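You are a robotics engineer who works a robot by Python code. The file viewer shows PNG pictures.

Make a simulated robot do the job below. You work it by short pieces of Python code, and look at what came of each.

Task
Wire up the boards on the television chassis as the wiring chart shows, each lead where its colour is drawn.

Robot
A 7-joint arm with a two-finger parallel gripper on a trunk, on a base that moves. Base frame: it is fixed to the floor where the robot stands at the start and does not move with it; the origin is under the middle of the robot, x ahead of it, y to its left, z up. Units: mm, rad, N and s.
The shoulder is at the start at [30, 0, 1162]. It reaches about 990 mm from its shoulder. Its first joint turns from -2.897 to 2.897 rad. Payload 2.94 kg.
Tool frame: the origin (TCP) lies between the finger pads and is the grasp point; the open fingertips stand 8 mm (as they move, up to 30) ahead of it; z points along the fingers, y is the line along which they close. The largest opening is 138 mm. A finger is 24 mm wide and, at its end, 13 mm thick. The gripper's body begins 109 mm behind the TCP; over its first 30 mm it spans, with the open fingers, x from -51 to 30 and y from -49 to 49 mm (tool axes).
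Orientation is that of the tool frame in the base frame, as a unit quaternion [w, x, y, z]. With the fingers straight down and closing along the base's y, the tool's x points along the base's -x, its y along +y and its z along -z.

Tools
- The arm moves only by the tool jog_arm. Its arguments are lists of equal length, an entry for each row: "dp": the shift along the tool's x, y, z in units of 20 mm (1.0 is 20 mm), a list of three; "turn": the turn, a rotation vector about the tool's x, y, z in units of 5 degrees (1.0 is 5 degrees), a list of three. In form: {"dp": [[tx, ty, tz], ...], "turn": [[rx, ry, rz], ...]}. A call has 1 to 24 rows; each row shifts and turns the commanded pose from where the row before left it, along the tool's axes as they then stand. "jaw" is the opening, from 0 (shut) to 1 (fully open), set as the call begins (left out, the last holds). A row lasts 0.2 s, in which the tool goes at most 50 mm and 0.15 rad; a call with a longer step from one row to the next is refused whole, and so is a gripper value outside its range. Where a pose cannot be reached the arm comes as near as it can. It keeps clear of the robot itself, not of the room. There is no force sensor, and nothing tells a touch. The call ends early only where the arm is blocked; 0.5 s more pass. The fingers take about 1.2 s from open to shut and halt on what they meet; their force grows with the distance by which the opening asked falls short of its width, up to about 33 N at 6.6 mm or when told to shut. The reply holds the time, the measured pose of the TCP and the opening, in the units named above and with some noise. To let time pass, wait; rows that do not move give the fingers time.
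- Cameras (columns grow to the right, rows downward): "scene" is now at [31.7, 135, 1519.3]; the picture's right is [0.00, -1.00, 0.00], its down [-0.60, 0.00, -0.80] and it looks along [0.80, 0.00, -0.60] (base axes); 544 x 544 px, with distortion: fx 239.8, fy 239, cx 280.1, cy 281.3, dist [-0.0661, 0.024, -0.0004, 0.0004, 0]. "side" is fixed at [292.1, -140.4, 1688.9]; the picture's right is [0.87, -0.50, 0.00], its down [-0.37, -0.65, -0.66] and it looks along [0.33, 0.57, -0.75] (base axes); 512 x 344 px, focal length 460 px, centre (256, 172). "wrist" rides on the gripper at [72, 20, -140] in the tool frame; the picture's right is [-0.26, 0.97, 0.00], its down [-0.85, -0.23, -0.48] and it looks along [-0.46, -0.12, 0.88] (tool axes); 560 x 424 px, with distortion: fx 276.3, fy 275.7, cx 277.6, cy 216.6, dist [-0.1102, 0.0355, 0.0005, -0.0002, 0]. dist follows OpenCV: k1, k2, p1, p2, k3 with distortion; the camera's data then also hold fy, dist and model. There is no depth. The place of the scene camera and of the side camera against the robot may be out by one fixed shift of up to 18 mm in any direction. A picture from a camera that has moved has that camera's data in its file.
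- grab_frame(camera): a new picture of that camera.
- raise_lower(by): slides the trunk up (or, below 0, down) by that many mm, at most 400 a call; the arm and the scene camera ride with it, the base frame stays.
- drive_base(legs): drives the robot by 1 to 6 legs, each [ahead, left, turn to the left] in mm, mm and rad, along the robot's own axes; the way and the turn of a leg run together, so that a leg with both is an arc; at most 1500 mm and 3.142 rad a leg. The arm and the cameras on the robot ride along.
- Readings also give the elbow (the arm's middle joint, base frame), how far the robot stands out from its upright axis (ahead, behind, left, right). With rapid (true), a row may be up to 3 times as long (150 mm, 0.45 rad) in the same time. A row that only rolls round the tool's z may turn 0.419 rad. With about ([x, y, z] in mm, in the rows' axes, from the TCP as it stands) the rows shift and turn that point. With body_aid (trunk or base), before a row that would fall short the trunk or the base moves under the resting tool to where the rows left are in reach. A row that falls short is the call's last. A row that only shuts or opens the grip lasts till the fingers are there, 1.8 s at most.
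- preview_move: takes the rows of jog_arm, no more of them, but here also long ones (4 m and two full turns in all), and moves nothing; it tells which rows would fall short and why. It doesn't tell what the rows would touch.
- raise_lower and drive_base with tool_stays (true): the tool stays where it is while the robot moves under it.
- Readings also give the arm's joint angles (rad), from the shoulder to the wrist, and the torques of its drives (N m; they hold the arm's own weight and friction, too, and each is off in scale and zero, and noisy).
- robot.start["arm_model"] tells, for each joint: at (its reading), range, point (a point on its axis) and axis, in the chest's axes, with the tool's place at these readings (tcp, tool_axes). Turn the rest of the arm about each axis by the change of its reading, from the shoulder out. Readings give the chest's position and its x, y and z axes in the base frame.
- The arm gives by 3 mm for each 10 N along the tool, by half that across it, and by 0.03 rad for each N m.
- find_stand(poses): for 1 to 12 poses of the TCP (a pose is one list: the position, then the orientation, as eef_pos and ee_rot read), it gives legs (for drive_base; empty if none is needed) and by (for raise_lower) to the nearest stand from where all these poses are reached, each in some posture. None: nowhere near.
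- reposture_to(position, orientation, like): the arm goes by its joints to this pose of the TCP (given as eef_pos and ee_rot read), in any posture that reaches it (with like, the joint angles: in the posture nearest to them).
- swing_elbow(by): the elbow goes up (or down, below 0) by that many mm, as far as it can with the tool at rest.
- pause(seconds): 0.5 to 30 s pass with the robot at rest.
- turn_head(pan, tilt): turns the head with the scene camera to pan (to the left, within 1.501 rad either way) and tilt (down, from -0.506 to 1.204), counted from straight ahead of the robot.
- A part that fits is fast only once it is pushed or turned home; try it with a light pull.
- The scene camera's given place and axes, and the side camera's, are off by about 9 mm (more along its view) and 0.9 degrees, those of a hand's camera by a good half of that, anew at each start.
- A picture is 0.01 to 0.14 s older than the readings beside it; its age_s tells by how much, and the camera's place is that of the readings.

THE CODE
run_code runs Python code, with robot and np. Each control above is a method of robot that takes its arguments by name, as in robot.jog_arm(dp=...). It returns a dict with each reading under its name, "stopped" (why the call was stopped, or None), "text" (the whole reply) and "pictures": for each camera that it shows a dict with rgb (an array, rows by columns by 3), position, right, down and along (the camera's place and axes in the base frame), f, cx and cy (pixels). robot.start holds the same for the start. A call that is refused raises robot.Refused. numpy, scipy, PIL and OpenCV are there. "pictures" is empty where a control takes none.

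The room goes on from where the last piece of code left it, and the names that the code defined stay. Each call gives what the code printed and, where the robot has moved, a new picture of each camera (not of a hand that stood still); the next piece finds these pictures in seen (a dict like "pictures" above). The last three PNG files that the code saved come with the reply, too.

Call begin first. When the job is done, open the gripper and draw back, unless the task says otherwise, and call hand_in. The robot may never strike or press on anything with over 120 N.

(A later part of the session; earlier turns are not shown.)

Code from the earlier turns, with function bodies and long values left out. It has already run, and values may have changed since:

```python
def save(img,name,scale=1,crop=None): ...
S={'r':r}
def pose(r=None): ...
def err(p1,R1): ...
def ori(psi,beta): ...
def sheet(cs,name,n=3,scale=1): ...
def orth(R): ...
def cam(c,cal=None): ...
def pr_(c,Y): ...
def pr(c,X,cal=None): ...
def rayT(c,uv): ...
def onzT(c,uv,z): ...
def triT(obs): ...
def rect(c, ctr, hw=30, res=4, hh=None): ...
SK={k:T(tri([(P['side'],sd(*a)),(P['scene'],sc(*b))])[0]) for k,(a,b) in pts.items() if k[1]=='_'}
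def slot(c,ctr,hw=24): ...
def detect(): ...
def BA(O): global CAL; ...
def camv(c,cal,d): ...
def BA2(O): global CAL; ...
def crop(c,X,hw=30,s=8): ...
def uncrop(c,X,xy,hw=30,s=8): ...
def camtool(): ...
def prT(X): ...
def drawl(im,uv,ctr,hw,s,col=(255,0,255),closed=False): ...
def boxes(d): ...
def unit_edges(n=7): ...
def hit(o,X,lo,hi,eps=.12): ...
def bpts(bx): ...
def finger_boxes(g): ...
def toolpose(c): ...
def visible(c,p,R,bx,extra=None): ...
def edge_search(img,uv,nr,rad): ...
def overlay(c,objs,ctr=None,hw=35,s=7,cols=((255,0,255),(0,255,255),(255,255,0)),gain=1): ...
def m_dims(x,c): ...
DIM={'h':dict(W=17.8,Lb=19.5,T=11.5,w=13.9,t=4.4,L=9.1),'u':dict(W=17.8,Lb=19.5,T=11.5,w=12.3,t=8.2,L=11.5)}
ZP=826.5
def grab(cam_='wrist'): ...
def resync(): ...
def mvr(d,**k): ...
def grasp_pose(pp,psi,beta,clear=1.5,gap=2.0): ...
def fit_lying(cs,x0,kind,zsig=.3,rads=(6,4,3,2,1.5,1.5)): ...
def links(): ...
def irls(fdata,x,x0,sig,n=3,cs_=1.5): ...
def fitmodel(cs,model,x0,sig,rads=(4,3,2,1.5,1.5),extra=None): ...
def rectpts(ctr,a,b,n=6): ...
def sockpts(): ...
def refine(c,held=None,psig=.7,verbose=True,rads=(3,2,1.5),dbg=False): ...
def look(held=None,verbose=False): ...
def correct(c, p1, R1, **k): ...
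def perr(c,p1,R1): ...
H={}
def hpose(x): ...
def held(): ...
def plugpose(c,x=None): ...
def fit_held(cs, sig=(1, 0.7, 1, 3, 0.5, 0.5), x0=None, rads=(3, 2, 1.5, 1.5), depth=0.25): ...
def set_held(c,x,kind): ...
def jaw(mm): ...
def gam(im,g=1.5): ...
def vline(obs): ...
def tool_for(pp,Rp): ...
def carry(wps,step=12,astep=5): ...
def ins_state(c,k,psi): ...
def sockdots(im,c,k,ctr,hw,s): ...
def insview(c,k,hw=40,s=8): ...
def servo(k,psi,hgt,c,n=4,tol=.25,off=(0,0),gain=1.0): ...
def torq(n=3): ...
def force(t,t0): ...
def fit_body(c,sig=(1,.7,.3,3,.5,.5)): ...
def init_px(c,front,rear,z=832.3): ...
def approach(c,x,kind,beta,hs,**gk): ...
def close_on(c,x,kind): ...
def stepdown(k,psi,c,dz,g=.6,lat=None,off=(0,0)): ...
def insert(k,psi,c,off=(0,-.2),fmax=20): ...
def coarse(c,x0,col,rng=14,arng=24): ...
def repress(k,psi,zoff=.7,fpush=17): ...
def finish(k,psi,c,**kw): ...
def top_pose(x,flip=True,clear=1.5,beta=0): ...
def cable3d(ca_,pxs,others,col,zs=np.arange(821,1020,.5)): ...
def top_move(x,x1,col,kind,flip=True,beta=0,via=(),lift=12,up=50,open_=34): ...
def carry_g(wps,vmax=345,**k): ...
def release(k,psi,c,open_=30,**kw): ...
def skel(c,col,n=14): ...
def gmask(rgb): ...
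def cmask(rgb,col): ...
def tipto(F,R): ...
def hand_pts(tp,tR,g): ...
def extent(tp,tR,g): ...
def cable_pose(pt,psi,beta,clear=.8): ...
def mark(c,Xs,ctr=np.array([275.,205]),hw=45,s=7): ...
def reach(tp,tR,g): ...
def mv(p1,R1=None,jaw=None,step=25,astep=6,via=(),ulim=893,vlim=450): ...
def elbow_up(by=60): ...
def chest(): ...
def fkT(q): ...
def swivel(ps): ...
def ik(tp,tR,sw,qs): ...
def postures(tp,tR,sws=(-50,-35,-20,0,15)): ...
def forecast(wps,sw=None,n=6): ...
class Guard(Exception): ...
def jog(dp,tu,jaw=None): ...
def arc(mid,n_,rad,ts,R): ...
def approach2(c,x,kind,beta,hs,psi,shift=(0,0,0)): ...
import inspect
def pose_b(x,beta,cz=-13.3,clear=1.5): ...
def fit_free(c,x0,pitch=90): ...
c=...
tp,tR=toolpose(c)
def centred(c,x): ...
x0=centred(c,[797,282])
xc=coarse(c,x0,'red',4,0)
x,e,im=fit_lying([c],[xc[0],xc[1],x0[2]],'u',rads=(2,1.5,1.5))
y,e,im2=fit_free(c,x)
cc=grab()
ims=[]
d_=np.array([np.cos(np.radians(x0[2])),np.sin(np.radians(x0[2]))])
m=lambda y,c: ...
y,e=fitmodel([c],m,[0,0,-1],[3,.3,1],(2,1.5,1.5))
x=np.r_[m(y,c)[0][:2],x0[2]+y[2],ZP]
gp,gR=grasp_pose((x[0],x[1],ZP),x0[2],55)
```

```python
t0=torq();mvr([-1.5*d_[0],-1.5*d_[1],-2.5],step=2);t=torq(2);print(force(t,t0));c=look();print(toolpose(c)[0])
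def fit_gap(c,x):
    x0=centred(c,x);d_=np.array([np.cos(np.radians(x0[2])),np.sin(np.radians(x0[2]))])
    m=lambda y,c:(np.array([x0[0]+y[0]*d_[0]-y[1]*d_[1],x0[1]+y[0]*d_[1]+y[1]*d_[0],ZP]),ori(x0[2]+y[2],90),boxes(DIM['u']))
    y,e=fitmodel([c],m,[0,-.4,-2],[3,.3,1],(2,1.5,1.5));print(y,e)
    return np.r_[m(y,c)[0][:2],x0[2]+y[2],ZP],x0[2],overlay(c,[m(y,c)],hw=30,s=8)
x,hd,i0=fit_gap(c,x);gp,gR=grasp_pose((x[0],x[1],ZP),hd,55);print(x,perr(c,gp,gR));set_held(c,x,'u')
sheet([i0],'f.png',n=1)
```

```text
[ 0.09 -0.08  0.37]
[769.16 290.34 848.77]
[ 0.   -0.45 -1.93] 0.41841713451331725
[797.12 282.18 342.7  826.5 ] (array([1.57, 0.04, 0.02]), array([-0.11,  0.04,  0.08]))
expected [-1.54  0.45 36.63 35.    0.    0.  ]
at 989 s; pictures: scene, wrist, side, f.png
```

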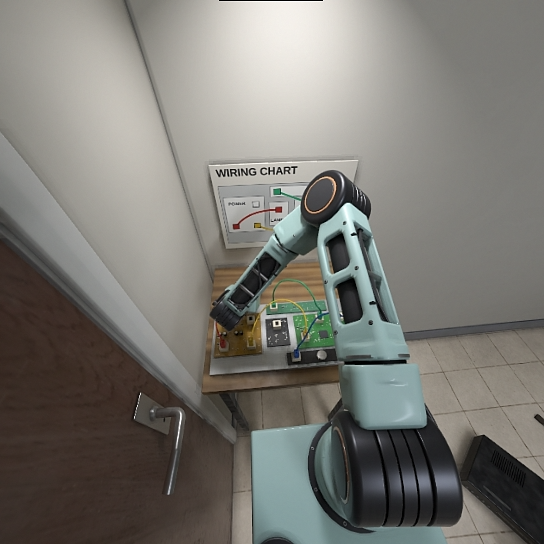

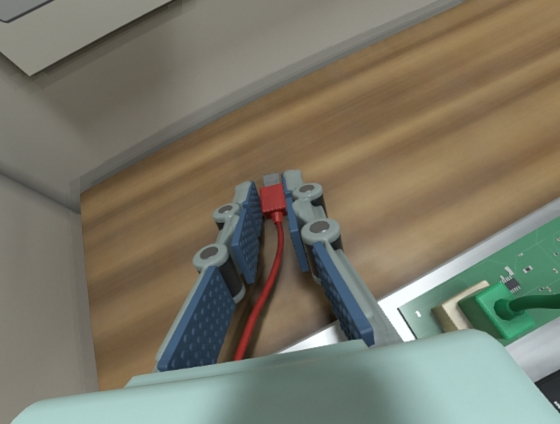

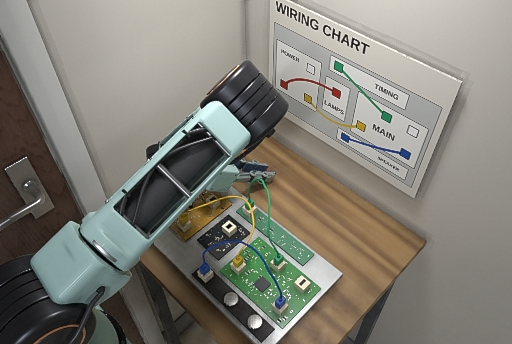

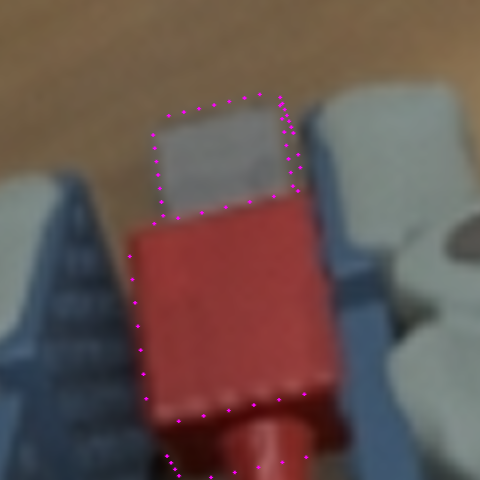

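```python
mvr([-1.7*d_[0],-1.7*d_[1],0],step=2);c=look()
x,hd,i0=fit_gap(c,x);gp,gR=grasp_pose((x[0],x[1],ZP),hd,55);print(x,perr(c,gp,gR));set_held(c,x,'u');H['x'][1]=0
print('grip',jaw(0));c=look()
xa,e,ia=fit_held([c],sig=(1,.7,1,.5,1.5,1.5));print(xa,e)
mvr([0,0,25],step=6);c2=look()
xb,e,ib=fit_held([c2],sig=(1,.7,1,.5,1.5,1.5));print(xb,e)
sheet([i0]+ia+ib,'f.png',n=3)
```

```text
[-0.72 -0.37 -2.21] 0.40135989451785214
[796.57 282.92 342.5  826.5 ] (array([0.7 , 0.19, 0.76]), array([-0.06, -0.03,  0.03]))
expected [-1.67  0.37 37.77 34.95  0.    0.  ]
grip 17.8
[-1.82  0.14 37.76 34.48  0.19  0.63] 0.5851183809100672
[-1.78  0.24 37.79 34.54  0.17  0.08] 0.6105620457545523
at 993 s; pictures: scene, wrist, side, f.png
```

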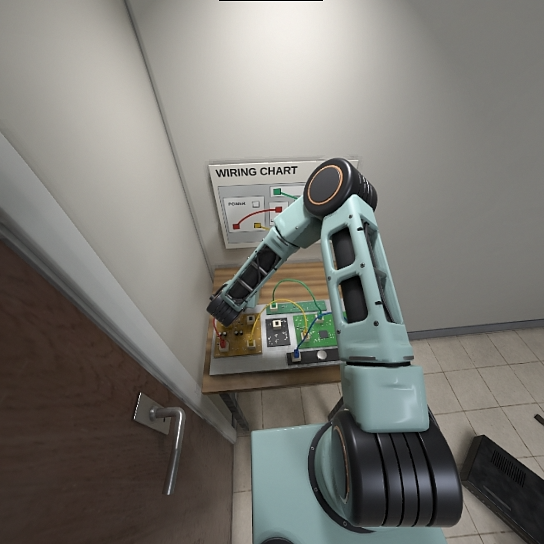

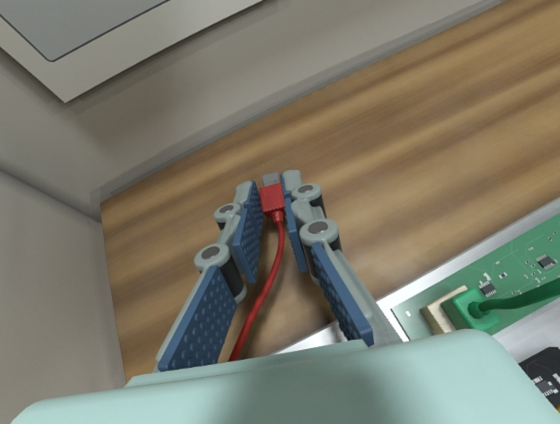

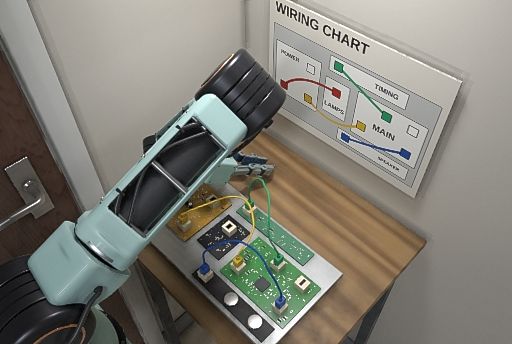

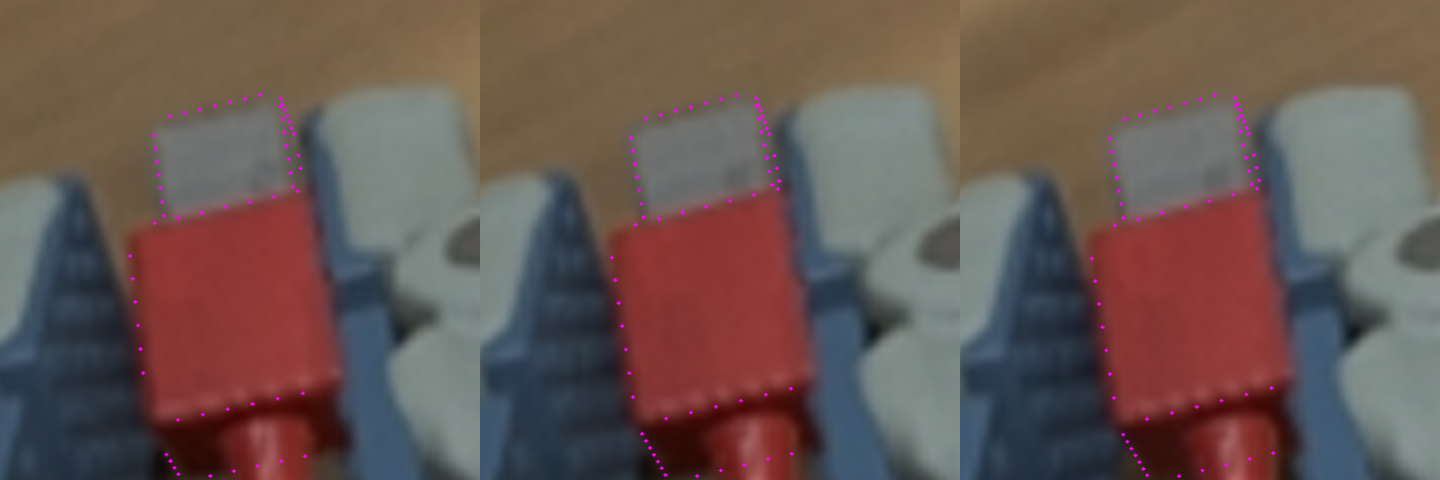

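```python
H['x']=np.array([-1.8,0.15,37.78,35,0,0]);H['ref']=c2;k='L_red'
W=[((785,285,895),335,68),((750,290,925),320,48),((710,280,950),302,28),((650,258,975),280,8),((598,232,965),270,0)]
w=[tool_for(p,ori(a,b)) for p,a,b in W]
forecast(w+[tool_for(SK[k]+[0,0,0],ori(270,0))])
for a,b in w: print(reach(a,b,18));extent(a,b,18)
```

```text
q [ 0.23  0.93  0.97  1.92 -1.67  1.09 -1.05] max|q5|,|q7|,q4 2.23 1.05 2.08 min|q6| 1.09 elbow v 117 e 0.000
q [ 0.3   0.88  1.02  1.71 -1.1   1.11 -1.3 ] max|q5|,|q7|,q4 1.57 1.30 1.89 min|q6| 1.08 elbow v 89 e 0.000
q [ 0.49  0.85  1.06  1.68 -0.68  1.09 -1.38] max|q5|,|q7|,q4 1.03 1.38 1.70 min|q6| 1.09 elbow v 69 e 0.000
q [ 0.91  0.78  1.18  1.94 -0.31  0.88 -1.4 ] max|q5|,|q7|,q4 0.62 1.40 1.94 min|q6| 0.88 elbow v 13 e 0.000
q [ 1.21  0.77  1.24  2.2  -0.17  0.7  -1.51] max|q5|,|q7|,q4 0.29 1.51 2.20 min|q6| 0.70 elbow v -63 e 0.000
q [ 1.02  0.95  0.94  2.17 -0.28  0.5  -1.59] max|q5|,|q7|,q4 0.28 1.59 2.20 min|q6| 0.50 elbow v -99 e 0.000
(np.float64(800.7631913390202), np.float64(417.80138500267947))
umax [788, 776, 771, 759, 801, 794, 785, 778, 758, 757, 702, 781, 732, 728] vmax 445 zmin [896, 915, 925, 945, 896, 915, 925, 945, 988, 1003, 991, 1071, 1054, 1084]
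(np.float64(800.0392063289449), np.float64(395.7804148531753))
umax [753, 748, 748, 743, 773, 775, 769, 772, 770, 780, 720, 800, 776, 790] vmax 426 zmin [931, 953, 964, 988, 931, 953, 964, 988, 1037, 1062, 1057, 1106, 1127, 1168]
(np.float64(793.0798271659714), np.float64(319.57056243841055))
umax [713, 711, 715, 715, 739, 746, 744, 753, 766, 782, 730, 780, 791, 817] vmax 334 zmin [957, 980, 991, 1015, 957, 980, 991, 1015, 1065, 1092, 1099, 1108, 1160, 1203]
(np.float64(736.8476096494276), np.float64(267.09456943857356))
umax [647, 644, 650, 648, 677, 685, 684, 692, 709, 720, 687, 684, 724, 748] vmax 267 zmin [976, 996, 1007, 1028, 976, 996, 1007, 1028, 1073, 1091, 1119, 1080, 1148, 1181]
(np.float64(660.15), np.float64(235.60613795876105))
umax [589, 585, 589, 586, 620, 627, 623, 631, 644, 647, 623, 598, 643, 658] vmax 236 zmin [964, 982, 992, 1011, 964, 982, 992, 1011, 1053, 1067, 1101, 1045, 1117, 1145]
at 993 s; pictures: none, as the robot has not moved
```

```python
print(carry_g(W[:3]));c=look(held());print(S['r']['grip_width'])
```

```text
(335, 68) elbow [ 530.74   81.18 1348.23] wrist [ 633.02  357.42 1156.16] q [0.269, 0.977, 1.037, 1.916, -1.702, 1.145, -1.054]
(320, 48) elbow [ 525.25   52.09 1346.58] wrist [ 696.62  335.16 1227.55] q [0.372, 0.995, 1.189, 1.716, -1.239, 1.236, -1.241]
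(302, 28) elbow [ 506.83  -15.61 1332.61] wrist [ 729.27  246.04 1256.97] q [0.595, 1.052, 1.328, 1.681, -0.942, 1.253, -1.21]
True
17.8
at 1000 s; pictures: scene, wrist, side
```

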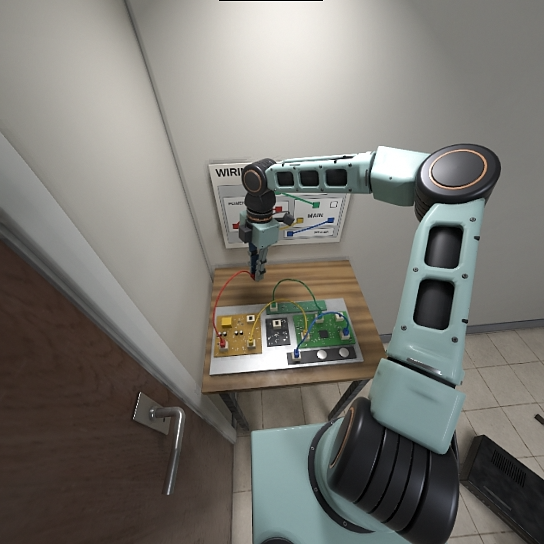

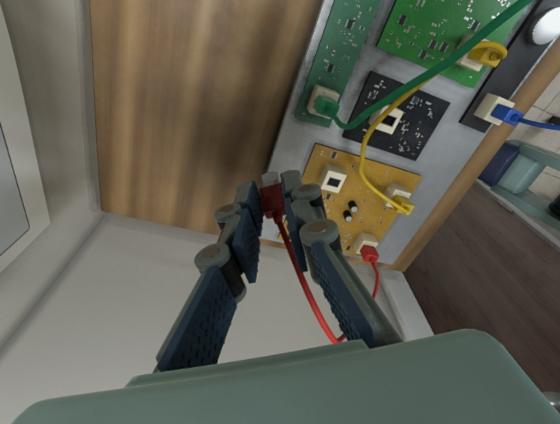

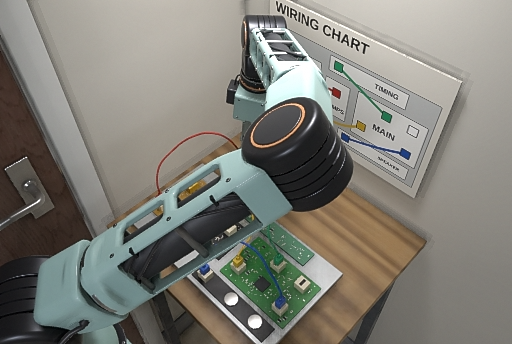

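```python
print(carry_g([((650,265,985),282,10),((598,232,975),270,0)]));c=look(held());print(S['r']['grip_width'])
xb,e,ib=fit_held([c],sig=(1,.7,1,3,1.5,1.5));print(xb,e)
print(*ins_state(c,k,270))
save(gam(c['rgb']),'w.png',2);sheet(ib,'f.png',n=1)
```

```text
(282, 10) elbow [ 433.57 -111.36 1331.17] wrist [ 676.04  134.34 1264.08] q [0.976, 1.073, 1.492, 1.93, -0.735, 1.082, -1.033]
(270, 0) elbow [ 343.98 -176.52 1308.58] wrist [ 597.85   52.79 1227.17] q [1.314, 1.147, 1.539, 2.194, -0.714, 0.895, -0.984]
True
17.8
[-1.92  0.12 37.73 32.31 -0.48 -0.6 ] 0.37718730354566427
[ -8.37   7.99 106.08] [ 0.1   0.19 -0.08]
at 1005 s; pictures: scene, wrist, side, w.png, f.png
```

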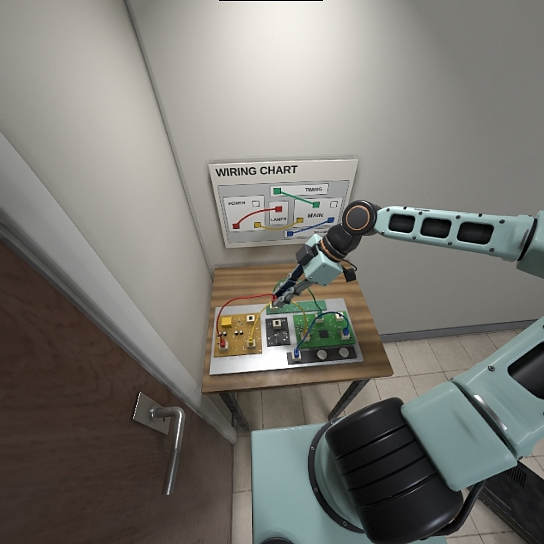

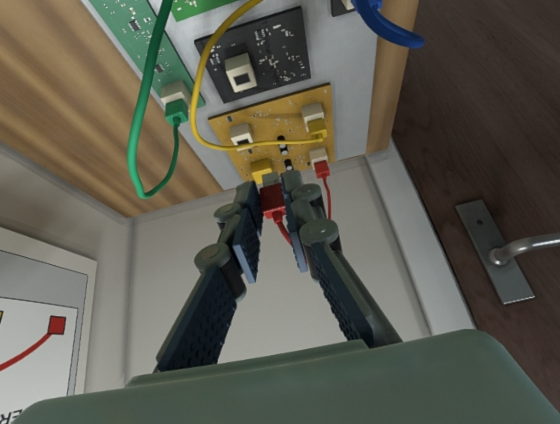

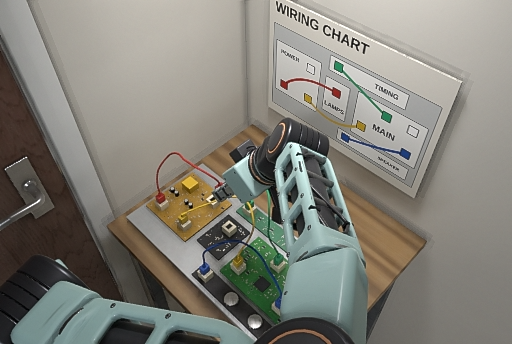

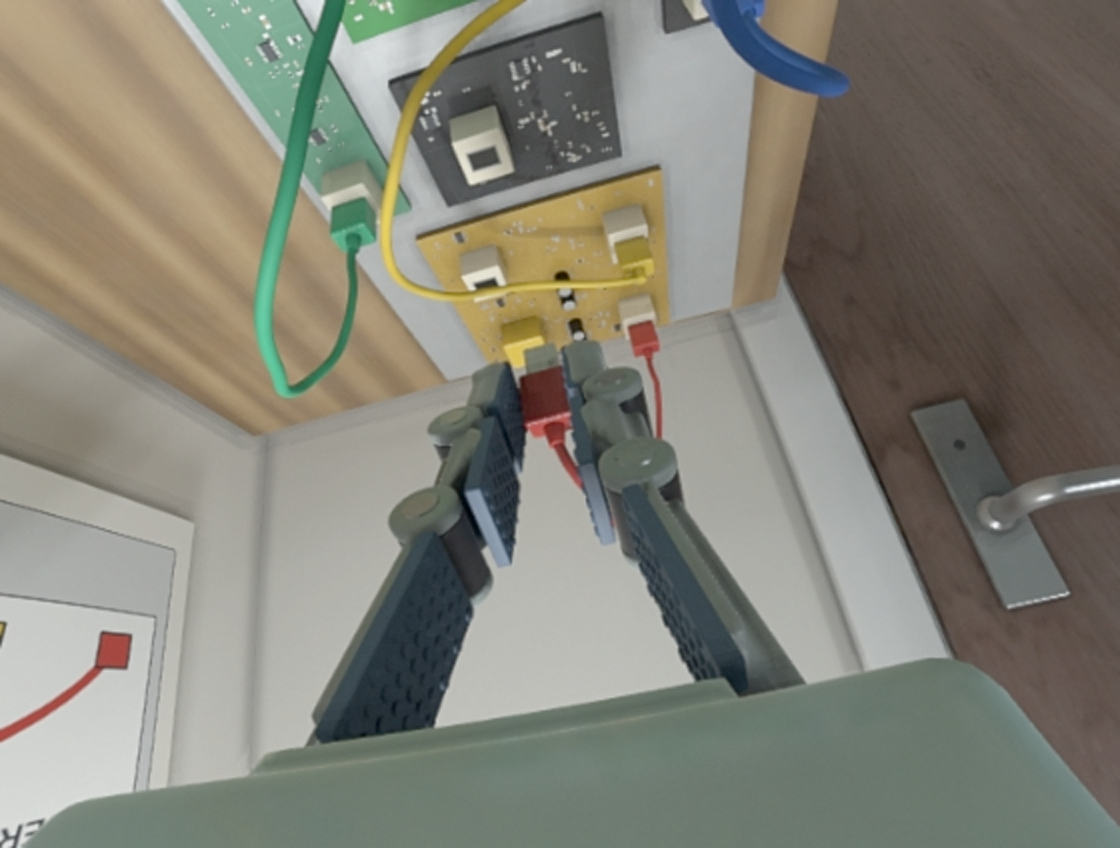

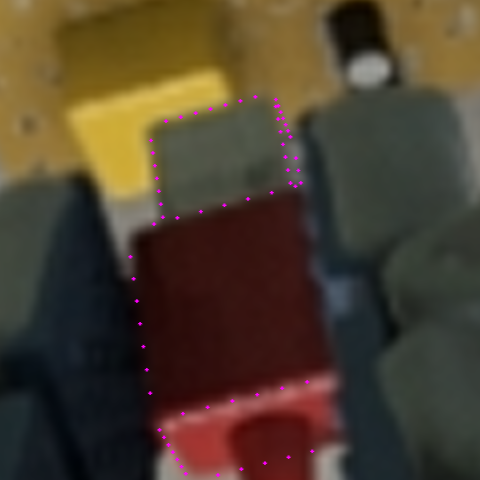

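```python
old={n:v for n,v in globals().items() if isinstance(v,dict) and 'rgb' in v and 'grip' in v and v['grip']<18.5}
print({n:(round(v['grip'],1),toolpose(v)[0].round()) for n,v in old.items()})
fr=[c]
for p in [(592,226,945),(594,226,925)]:
    carry([(p,270,0)],step=8);c=look(held());fr.append(c)
    xb,e,ib=fit_held([c],sig=(1,.7,1,5,1.5,1.5));print(xb,e)
print(fit_held(fr,sig=(1,.7,1,8,1.5,1.5))[:2])
print(*ins_state(c,k,270))
save(gam(c['rgb']),'w.png',2)
```

```text
{'c': (17.8, array([ 598.,  210., 1004.])), 'c2': (17.8, array([768., 292., 872.])), 'ca': (18.3, array([785., 366., 849.])), 'cb': (18.3, array([781., 366., 878.])), 'im1': (17.8, array([ 304.,  253., 1358.])), 'c23': (18.1, array([586., 198., 948.])), 's_': (18.1, array([ 324.,  251., 1377.])), 'c_a': (18.1, array([794., 284., 855.])), 'cc': (18.2, array([770., 291., 852.]))}
[-1.8   0.25 37.79 33.01 -0.78 -0.46] 0.3614282760606121
[-1.91  0.1  37.74 32.43 -0.58 -0.85] 0.37325043083563536
(array([-1.91,  0.17, 37.75, 32.37, -0.57, -1.11]), np.float64(0.37297935555472944))
[-12.87   1.98  56.41] [ 0.01  0.17 -0.08]
at 1008 s; pictures: scene, wrist, side, w.png
```

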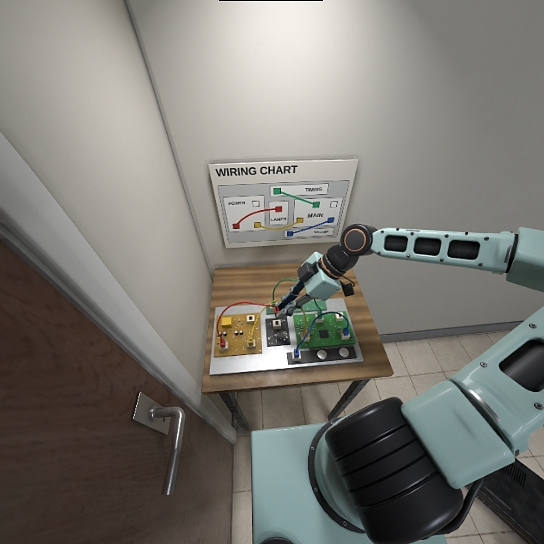

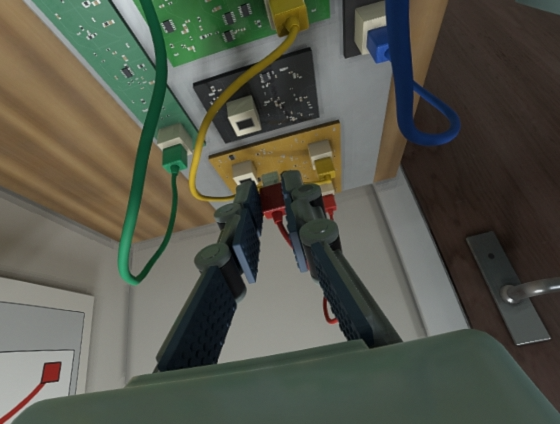

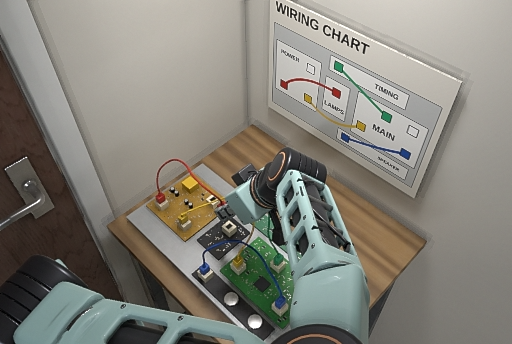

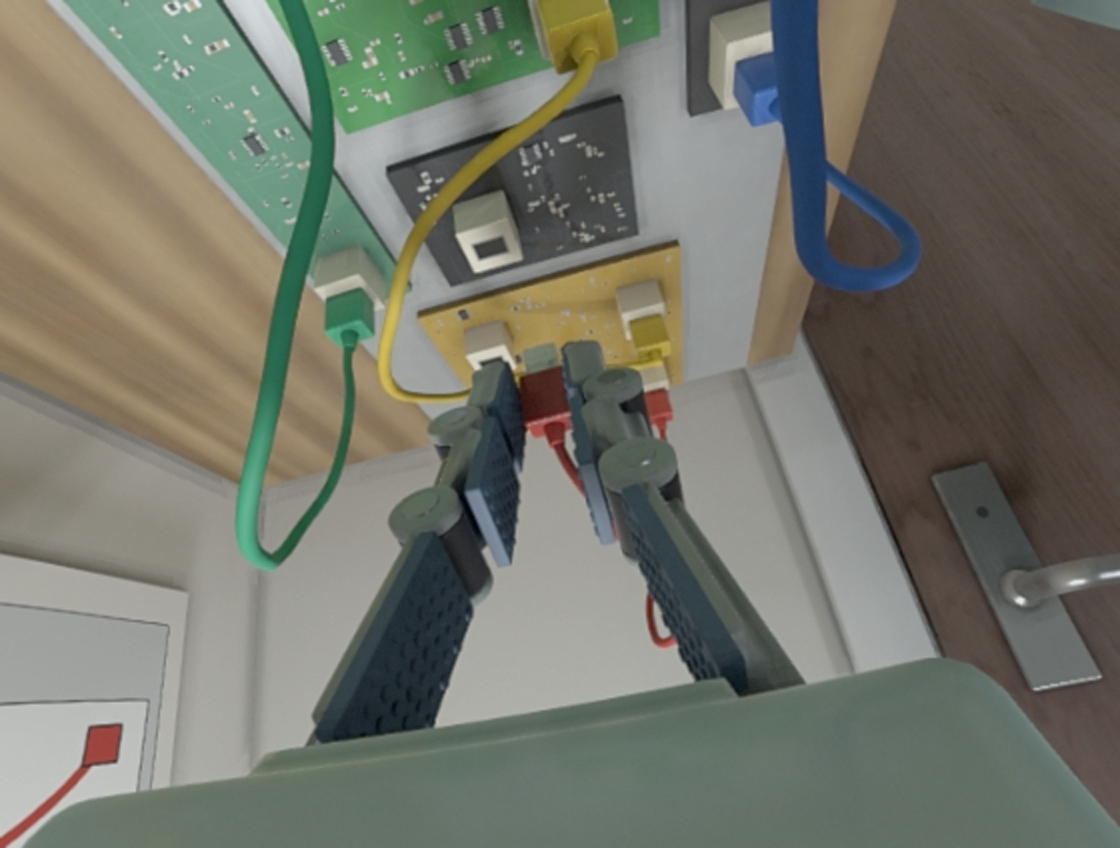

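```python
H['x'][3]=33.0
xa,e,ia=fit_held(fr,sig=(1,.7,1,.1,.5,.5));print(xa,e);H['x'][:3]=xa[:3];H['ref']=c
t0=torq()
carry([((590,226,910),270,0),((590,226,893),270,0)],step=6);c=look(held());print(force(torq(2),t0));f1=c
carry([((605,225.5,890),270,0)],step=5);c=look(held());print(force(torq(2),t0))
print(*ins_state(c,k,270),S['r']['joint angles'])
sheet([gam(f1['rgb']),gam(c['rgb'])],'w.png',n=2,scale=1.3);save(gam(insview(c,k,35,6)),'ins.png')
```

```text
[-1.87  0.08 37.82 32.97 -0.26 -0.24] 0.38444933541145615
[-0.11 -0.2   1.04]
[-0.02  0.28  0.05]
[-0.97  1.41 20.75] [ 0.01  0.17 -0.19] [1.215, 1.194, 1.309, 2.19, -0.867, 0.752, -0.997]
at 1016 s; pictures: scene, wrist, side, w.png, ins.png
```

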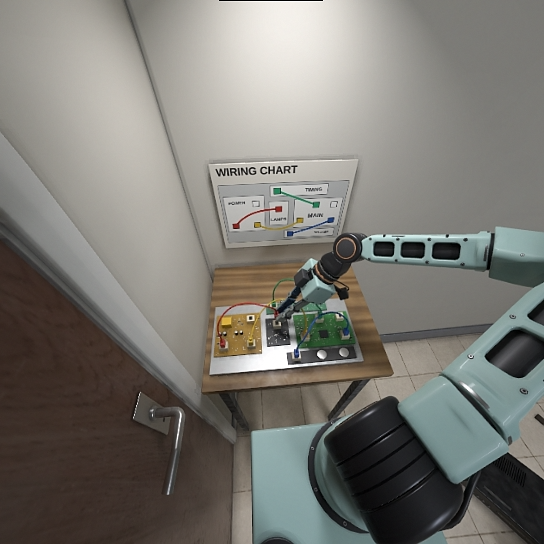

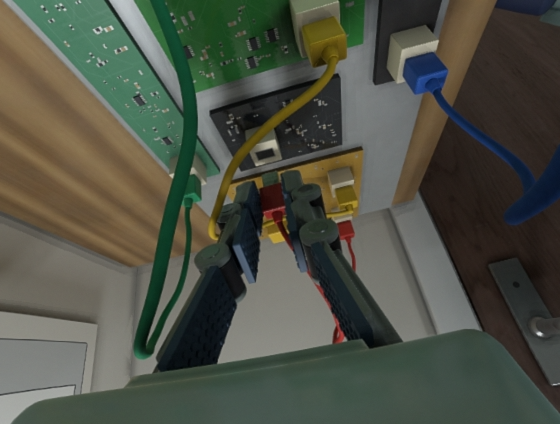

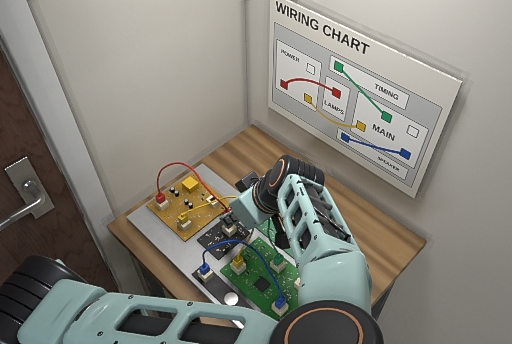

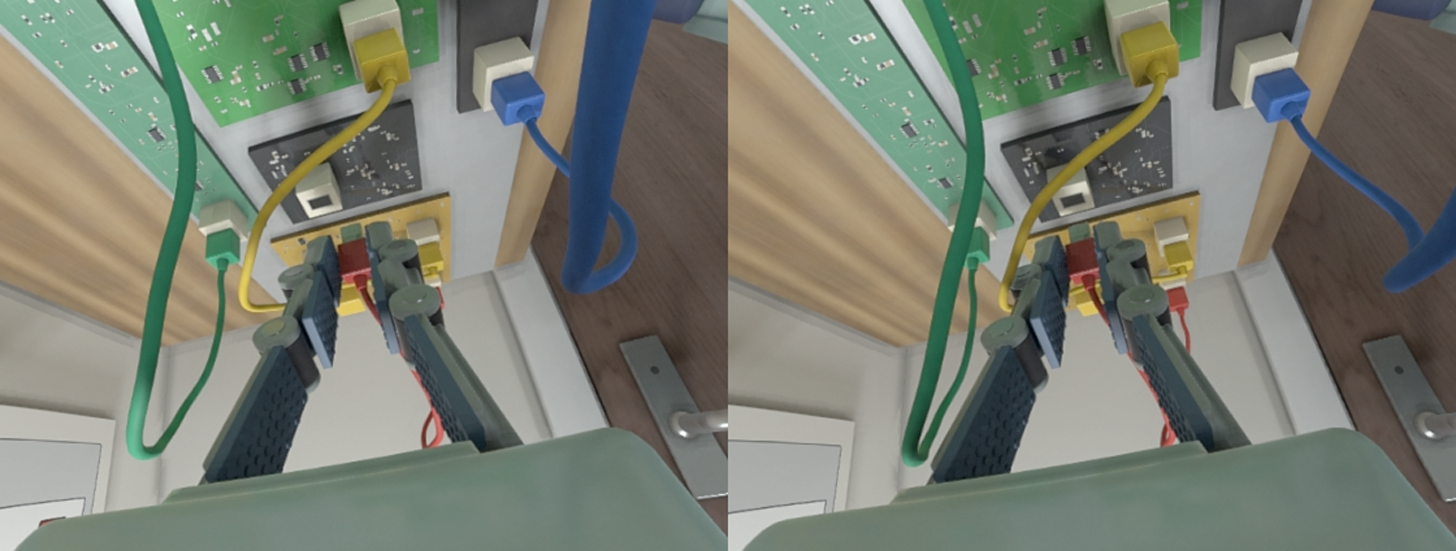

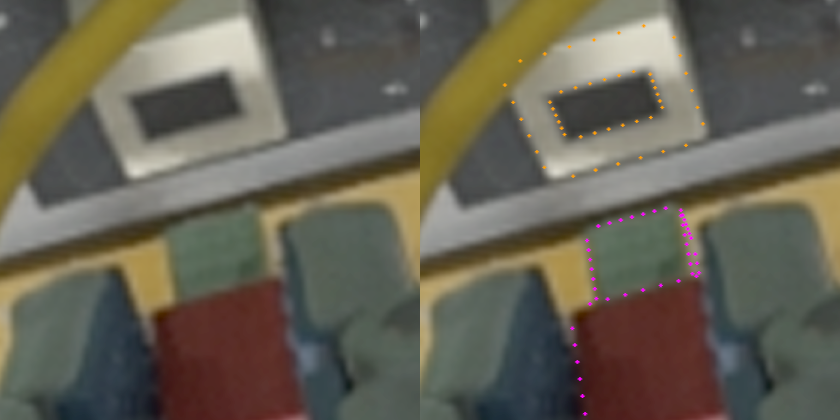

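```python
c=servo(k,270,10,c,1);c=servo(k,270,5,c,1);c=servo(k,270,2.5,c,2,tol=.5,gain=.8)
print(force(torq(2),t0))
save(gam(insview(c,k,25,8)),'ins.png');save(gam(c['rgb']),'w.png',2)
```

```text
[-0.29  1.02 10.77] [ 0.05  0.08 -0.27]
[-0.62 -0.34  4.72] [ 0.03  0.07 -0.14]
[-0.43 -1.03  3.92] [ 0.14  0.21 -0.13]
[0.49 0.91 2.07] [-0.04  0.06 -0.15]
[0.08 0.03 0.28]
at 1022 s; pictures: scene, wrist, side, ins.png, w.png
```

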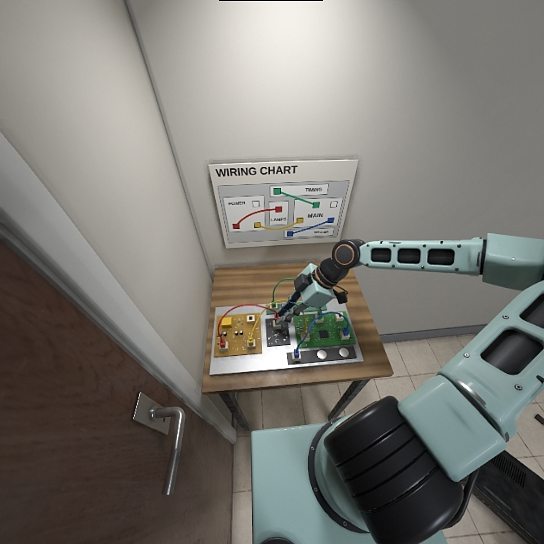

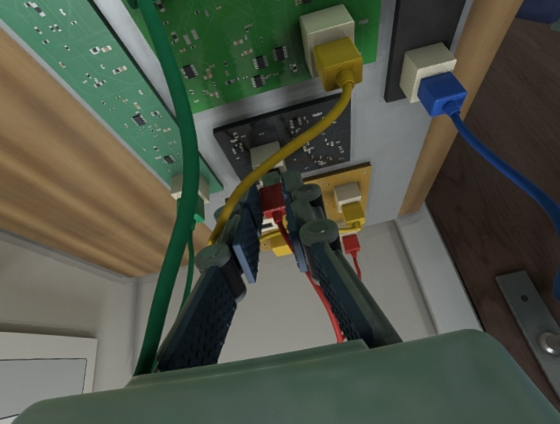

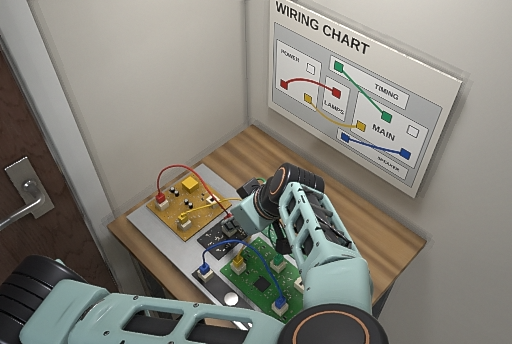

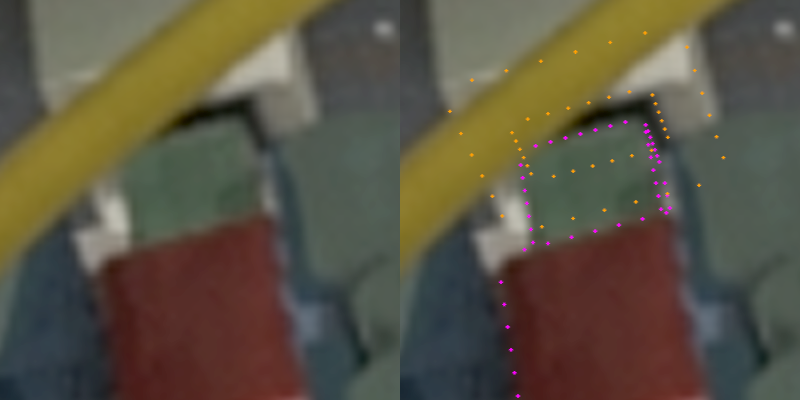

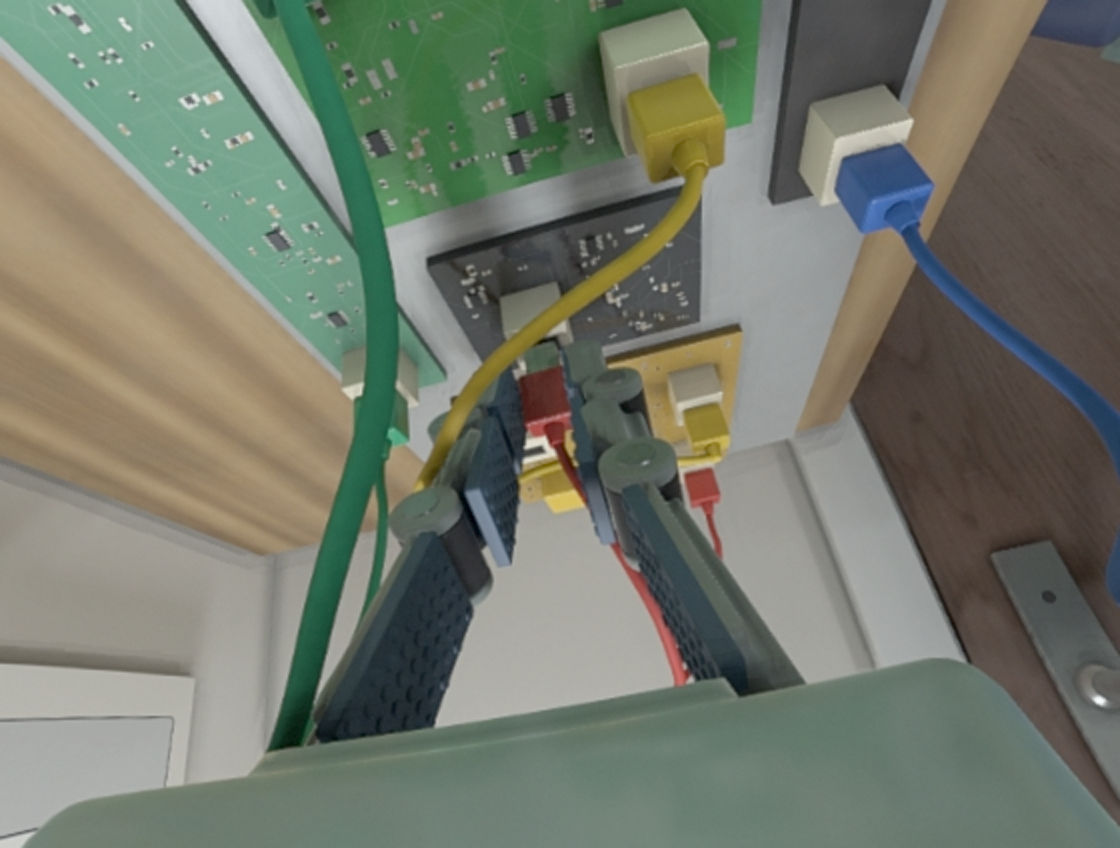

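```python
S['t0']=torq();ims=[]
for i in range(5):
    c=stepdown(k,270,c,1.2,lat=(-.25,-.3) if i==0 else (0,0));ims.append(gam(insview(c,k,25,6)[:,:300]))
    if c['F'][2]>6:break
sheet(ims,'ins.png',n=5)
```

```text
tip [-0.35  0.42  1.18] cmd [ 0.98 -1.1   1.46] ang [ 0.07  0.17 -0.18] F [ 0.  -0.1  0.1] grip 17.8
tip [-0.6   0.94 -0.58] cmd [ 0.98 -1.1   0.26] ang [ 0.07  0.07 -0.18] F [0.1 0.7 0.8] grip 17.8
tip [-0.42  1.   -1.25] cmd [ 0.98 -1.1  -0.94] ang [ 0.14  0.04 -0.2 ] F [0.4 0.3 1.6] grip 17.8
tip [-0.26  0.88 -1.85] cmd [ 0.98 -1.1  -2.14] ang [ 0.35 -0.02 -0.21] F [0.3 2.2 4.1] grip 17.8
tip [-0.27  1.04 -2.93] cmd [ 0.98 -1.1  -3.34] ang [ 0.46  0.05 -0.22] F [-0.   1.9  5.4] grip 17.8
at 1033 s; pictures: scene, wrist, side, ins.png
```

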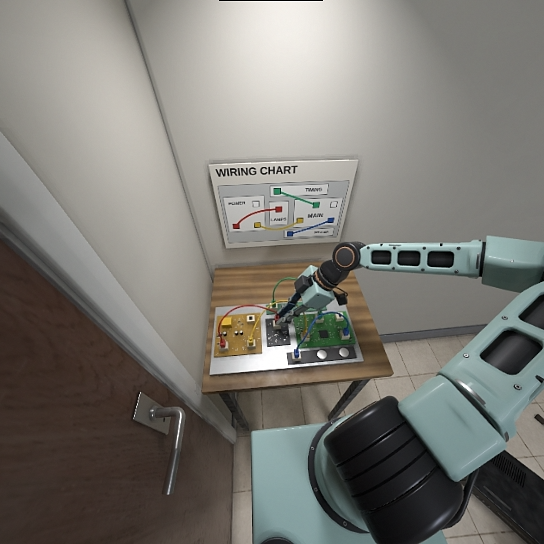

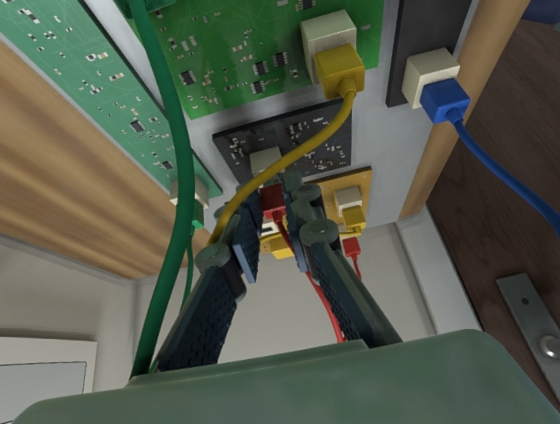

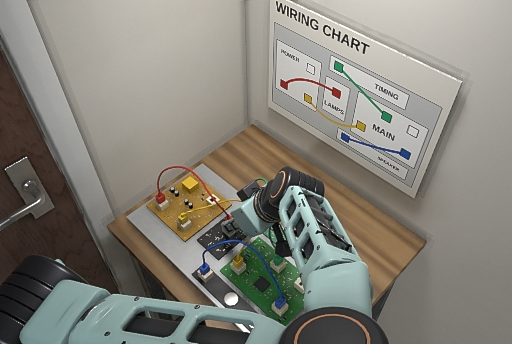

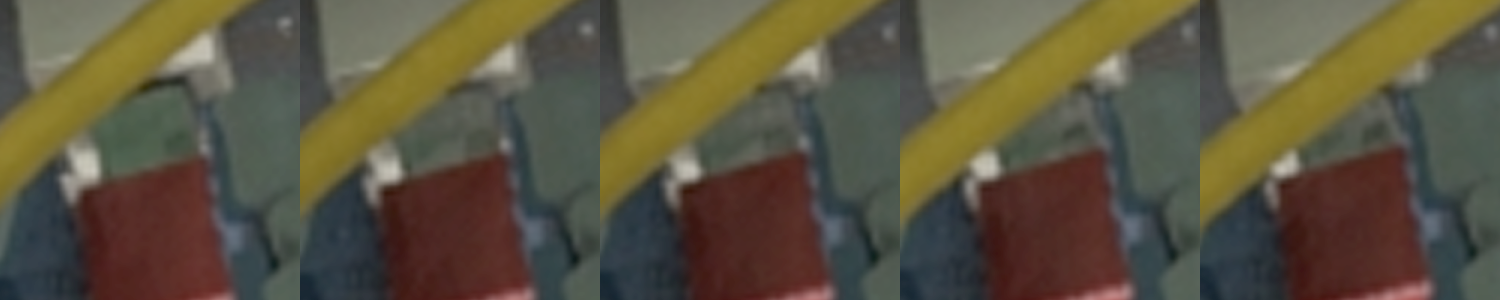

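```python
ims=[]
for i in range(12):
    c=stepdown(k,270,c,1.5,lat=(0,.5) if i==0 else (0,0));ims.append(gam(insview(c,k,25,6)[:,:300]))
    if c['F'][2]>20 or (c['d'][2]<-10.8 and c['F'][2]>14):break
sheet(ims,'ins.png',n=5)
```

```text
tip [-0.29  1.12 -4.48] cmd [ 0.98 -0.6  -4.84] ang [ 0.27  0.11 -0.08] F [-0.5 -0.1  4.9] grip 17.8
tip [-0.16  0.9  -5.46] cmd [ 0.98 -0.6  -6.34] ang [ 0.32  0.08 -0.17] F [-0.5  0.2  5.4] grip 17.8
tip [-0.33  1.06 -6.36] cmd [ 0.98 -0.6  -7.84] ang [ 0.35  0.05 -0.14] F [-0.8 -0.4  8.1] grip 17.8
tip [-0.07  0.91 -7.07] cmd [ 0.98 -0.6  -9.34] ang [ 0.41  0.04 -0.14] F [-1.2 -0.7 11.2] grip 17.8
tip [-0.09  0.92 -7.4 ] cmd [  0.98  -0.6  -10.84] ang [ 0.48  0.04 -0.14] F [-1.4 -0.9 12.9] grip 17.8
tip [-0.02  1.09 -9.4 ] cmd [  0.98  -0.6  -12.34] ang [ 0.37  0.08 -0.08] F [-1.1 -2.  11.1] grip 17.8
tip [  0.01   1.05 -11.49] cmd [  0.98  -0.6  -13.84] ang [ 0.41  0.06 -0.13] F [-1.2 -0.7 11.6] grip 17.8
tip [ -0.     0.98 -11.99] cmd [  0.98  -0.6  -15.34] ang [ 0.49  0.03 -0.06] F [-1.4 -0.6 12.5] grip 17.8
tip [ -0.09   1.19 -12.24] cmd [  0.98  -0.6  -16.84] ang [ 0.74 -0.19 -0.08] F [-2.3 -1.7 20.3] grip 17.8
at 1050 s; pictures: scene, wrist, side, ins.png
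```

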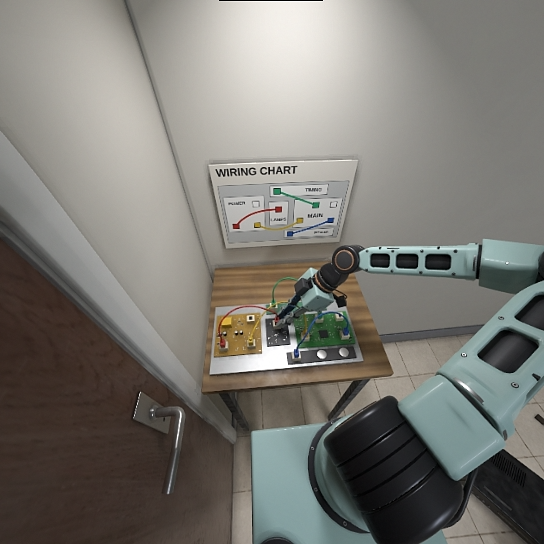

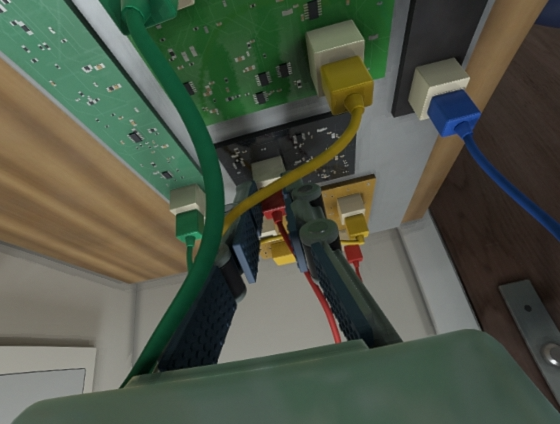

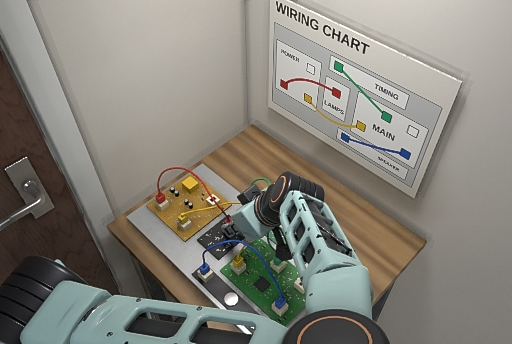

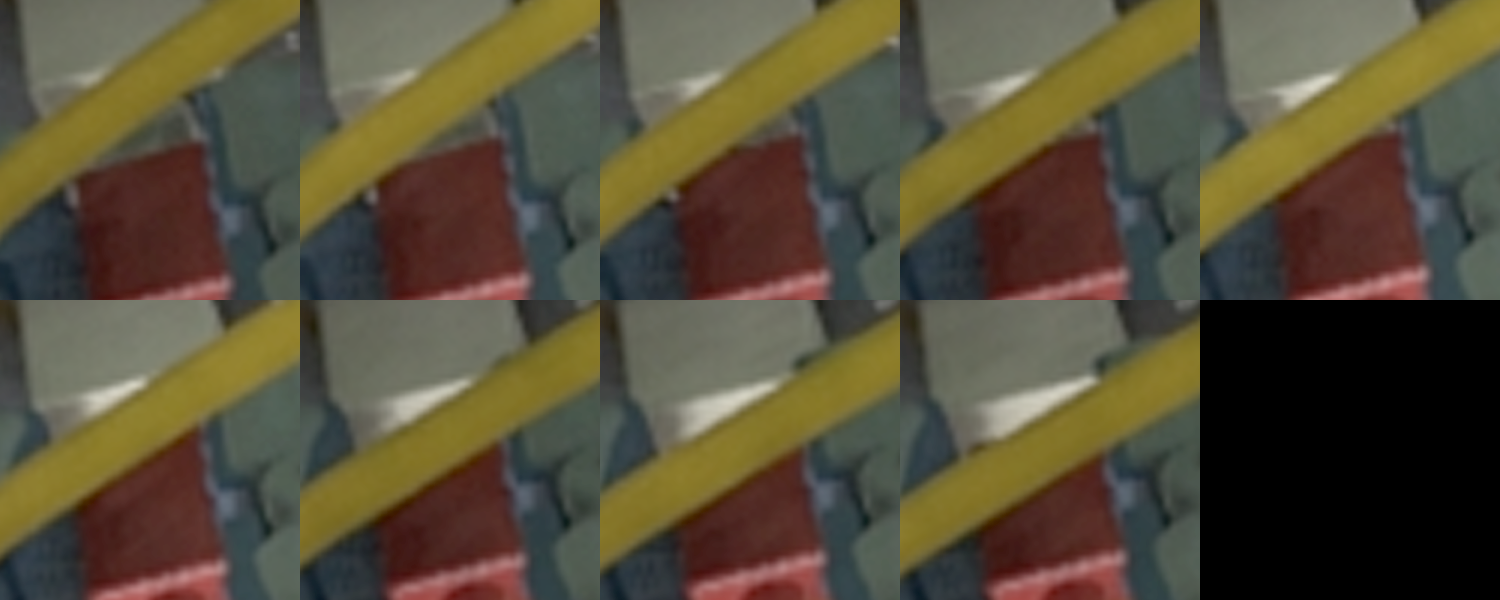

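```python
ims=finish(k,270,c,back=25,up=50)
sheet(ims,'fin.png',n=2)
```

```text
tip [ -0.07   1.09 -12.18] cmd [  0.98  -0.6  -11.94] ang [ 0.34 -0.02 -0.11] F [-0.2  0.4  4.9] grip 17.8
tip [ -0.     0.94 -12.12] cmd [  0.98  -0.6  -10.94] ang [-0.01 -0.01 -0.07] F [0.3 0.2 0.7] grip 17.8
tip [ -0.04   0.97 -12.09] cmd [  0.98  -0.6  -13.89] ang [ 0.33 -0.   -0.06] F [-1.  -0.6  9.1] grip 17.8
LARGE ERR (array([-1.77,  1.18,  4.73]), array([ 0.68, -0.06, -0.14]))
tip [  0.02   1.   -12.05] cmd [  0.98  -0.6  -17.84] ang [ 0.67 -0.01  0.04] F [-3.7 -2.3 18.8] grip 17.8
tip [ -0.     1.06 -12.2 ] cmd [  0.98  -0.6  -14.66] ang [ 0.4  -0.15 -0.15] F [-1.4 -0.7 10.9] grip 17.8
jaw 29.8
seat offset (array([-0.08,  0.12,  0.29]), np.float64(0.4791642435635265))
at 1065 s; pictures: scene, wrist, side, fin.png
```

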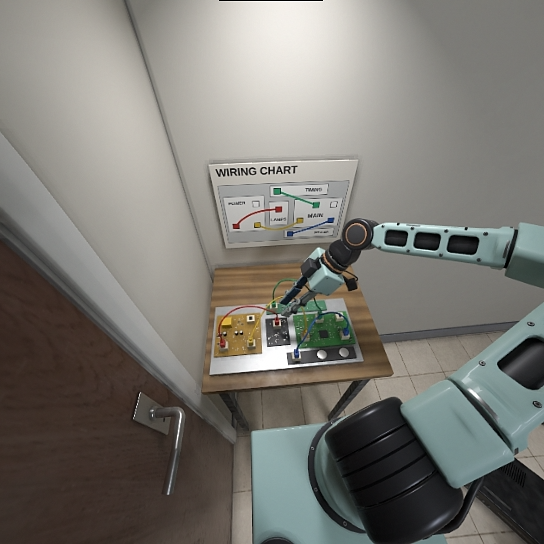

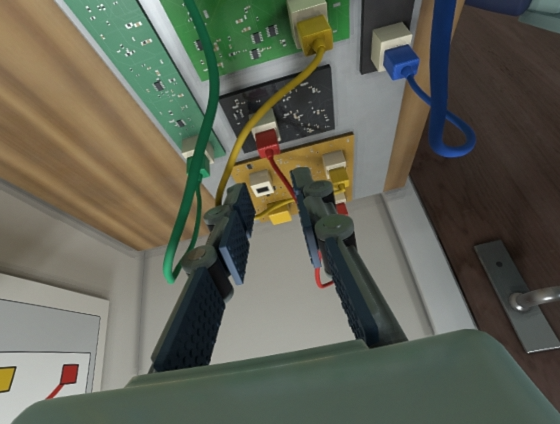

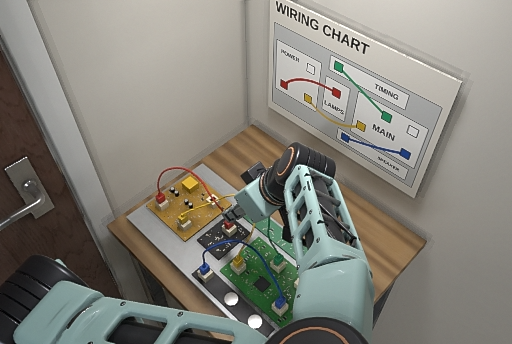

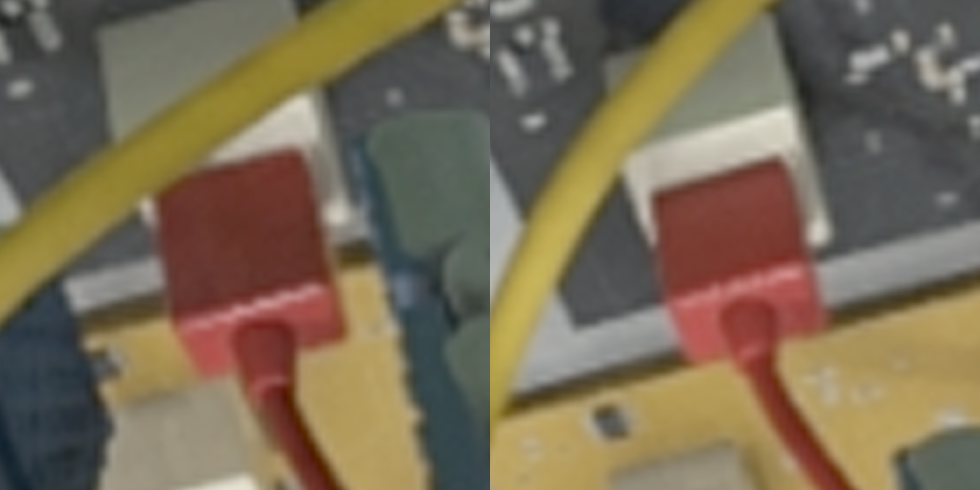

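```python
p_,R_=S['cmd'];print(p_)
mv(p_+[0,-25,75],step=12);views=[look()]
w=[((590,270,1040),ori(270,28)),((600,150,1035),ori(270,25)),((600,70,1035),ori(270,15)),((660,90,1040),ori(225,10)),((660,200,1040),ori(190,15))]
print(S['cmd'][0],ori(270,-33)[:,2],S['cmd'][1][:,2],S['cmd'][1][:,0],ori(270,-33)[:,0])
```

```text
[606.93 188.58 954.92]
[ 606.93  163.58 1029.92] [ 0.    0.54 -0.84] [ 0.    0.54 -0.84] [-0.   -0.84 -0.54] [-0.   -0.84 -0.54]
at 1068 s; pictures: scene, wrist, side
```

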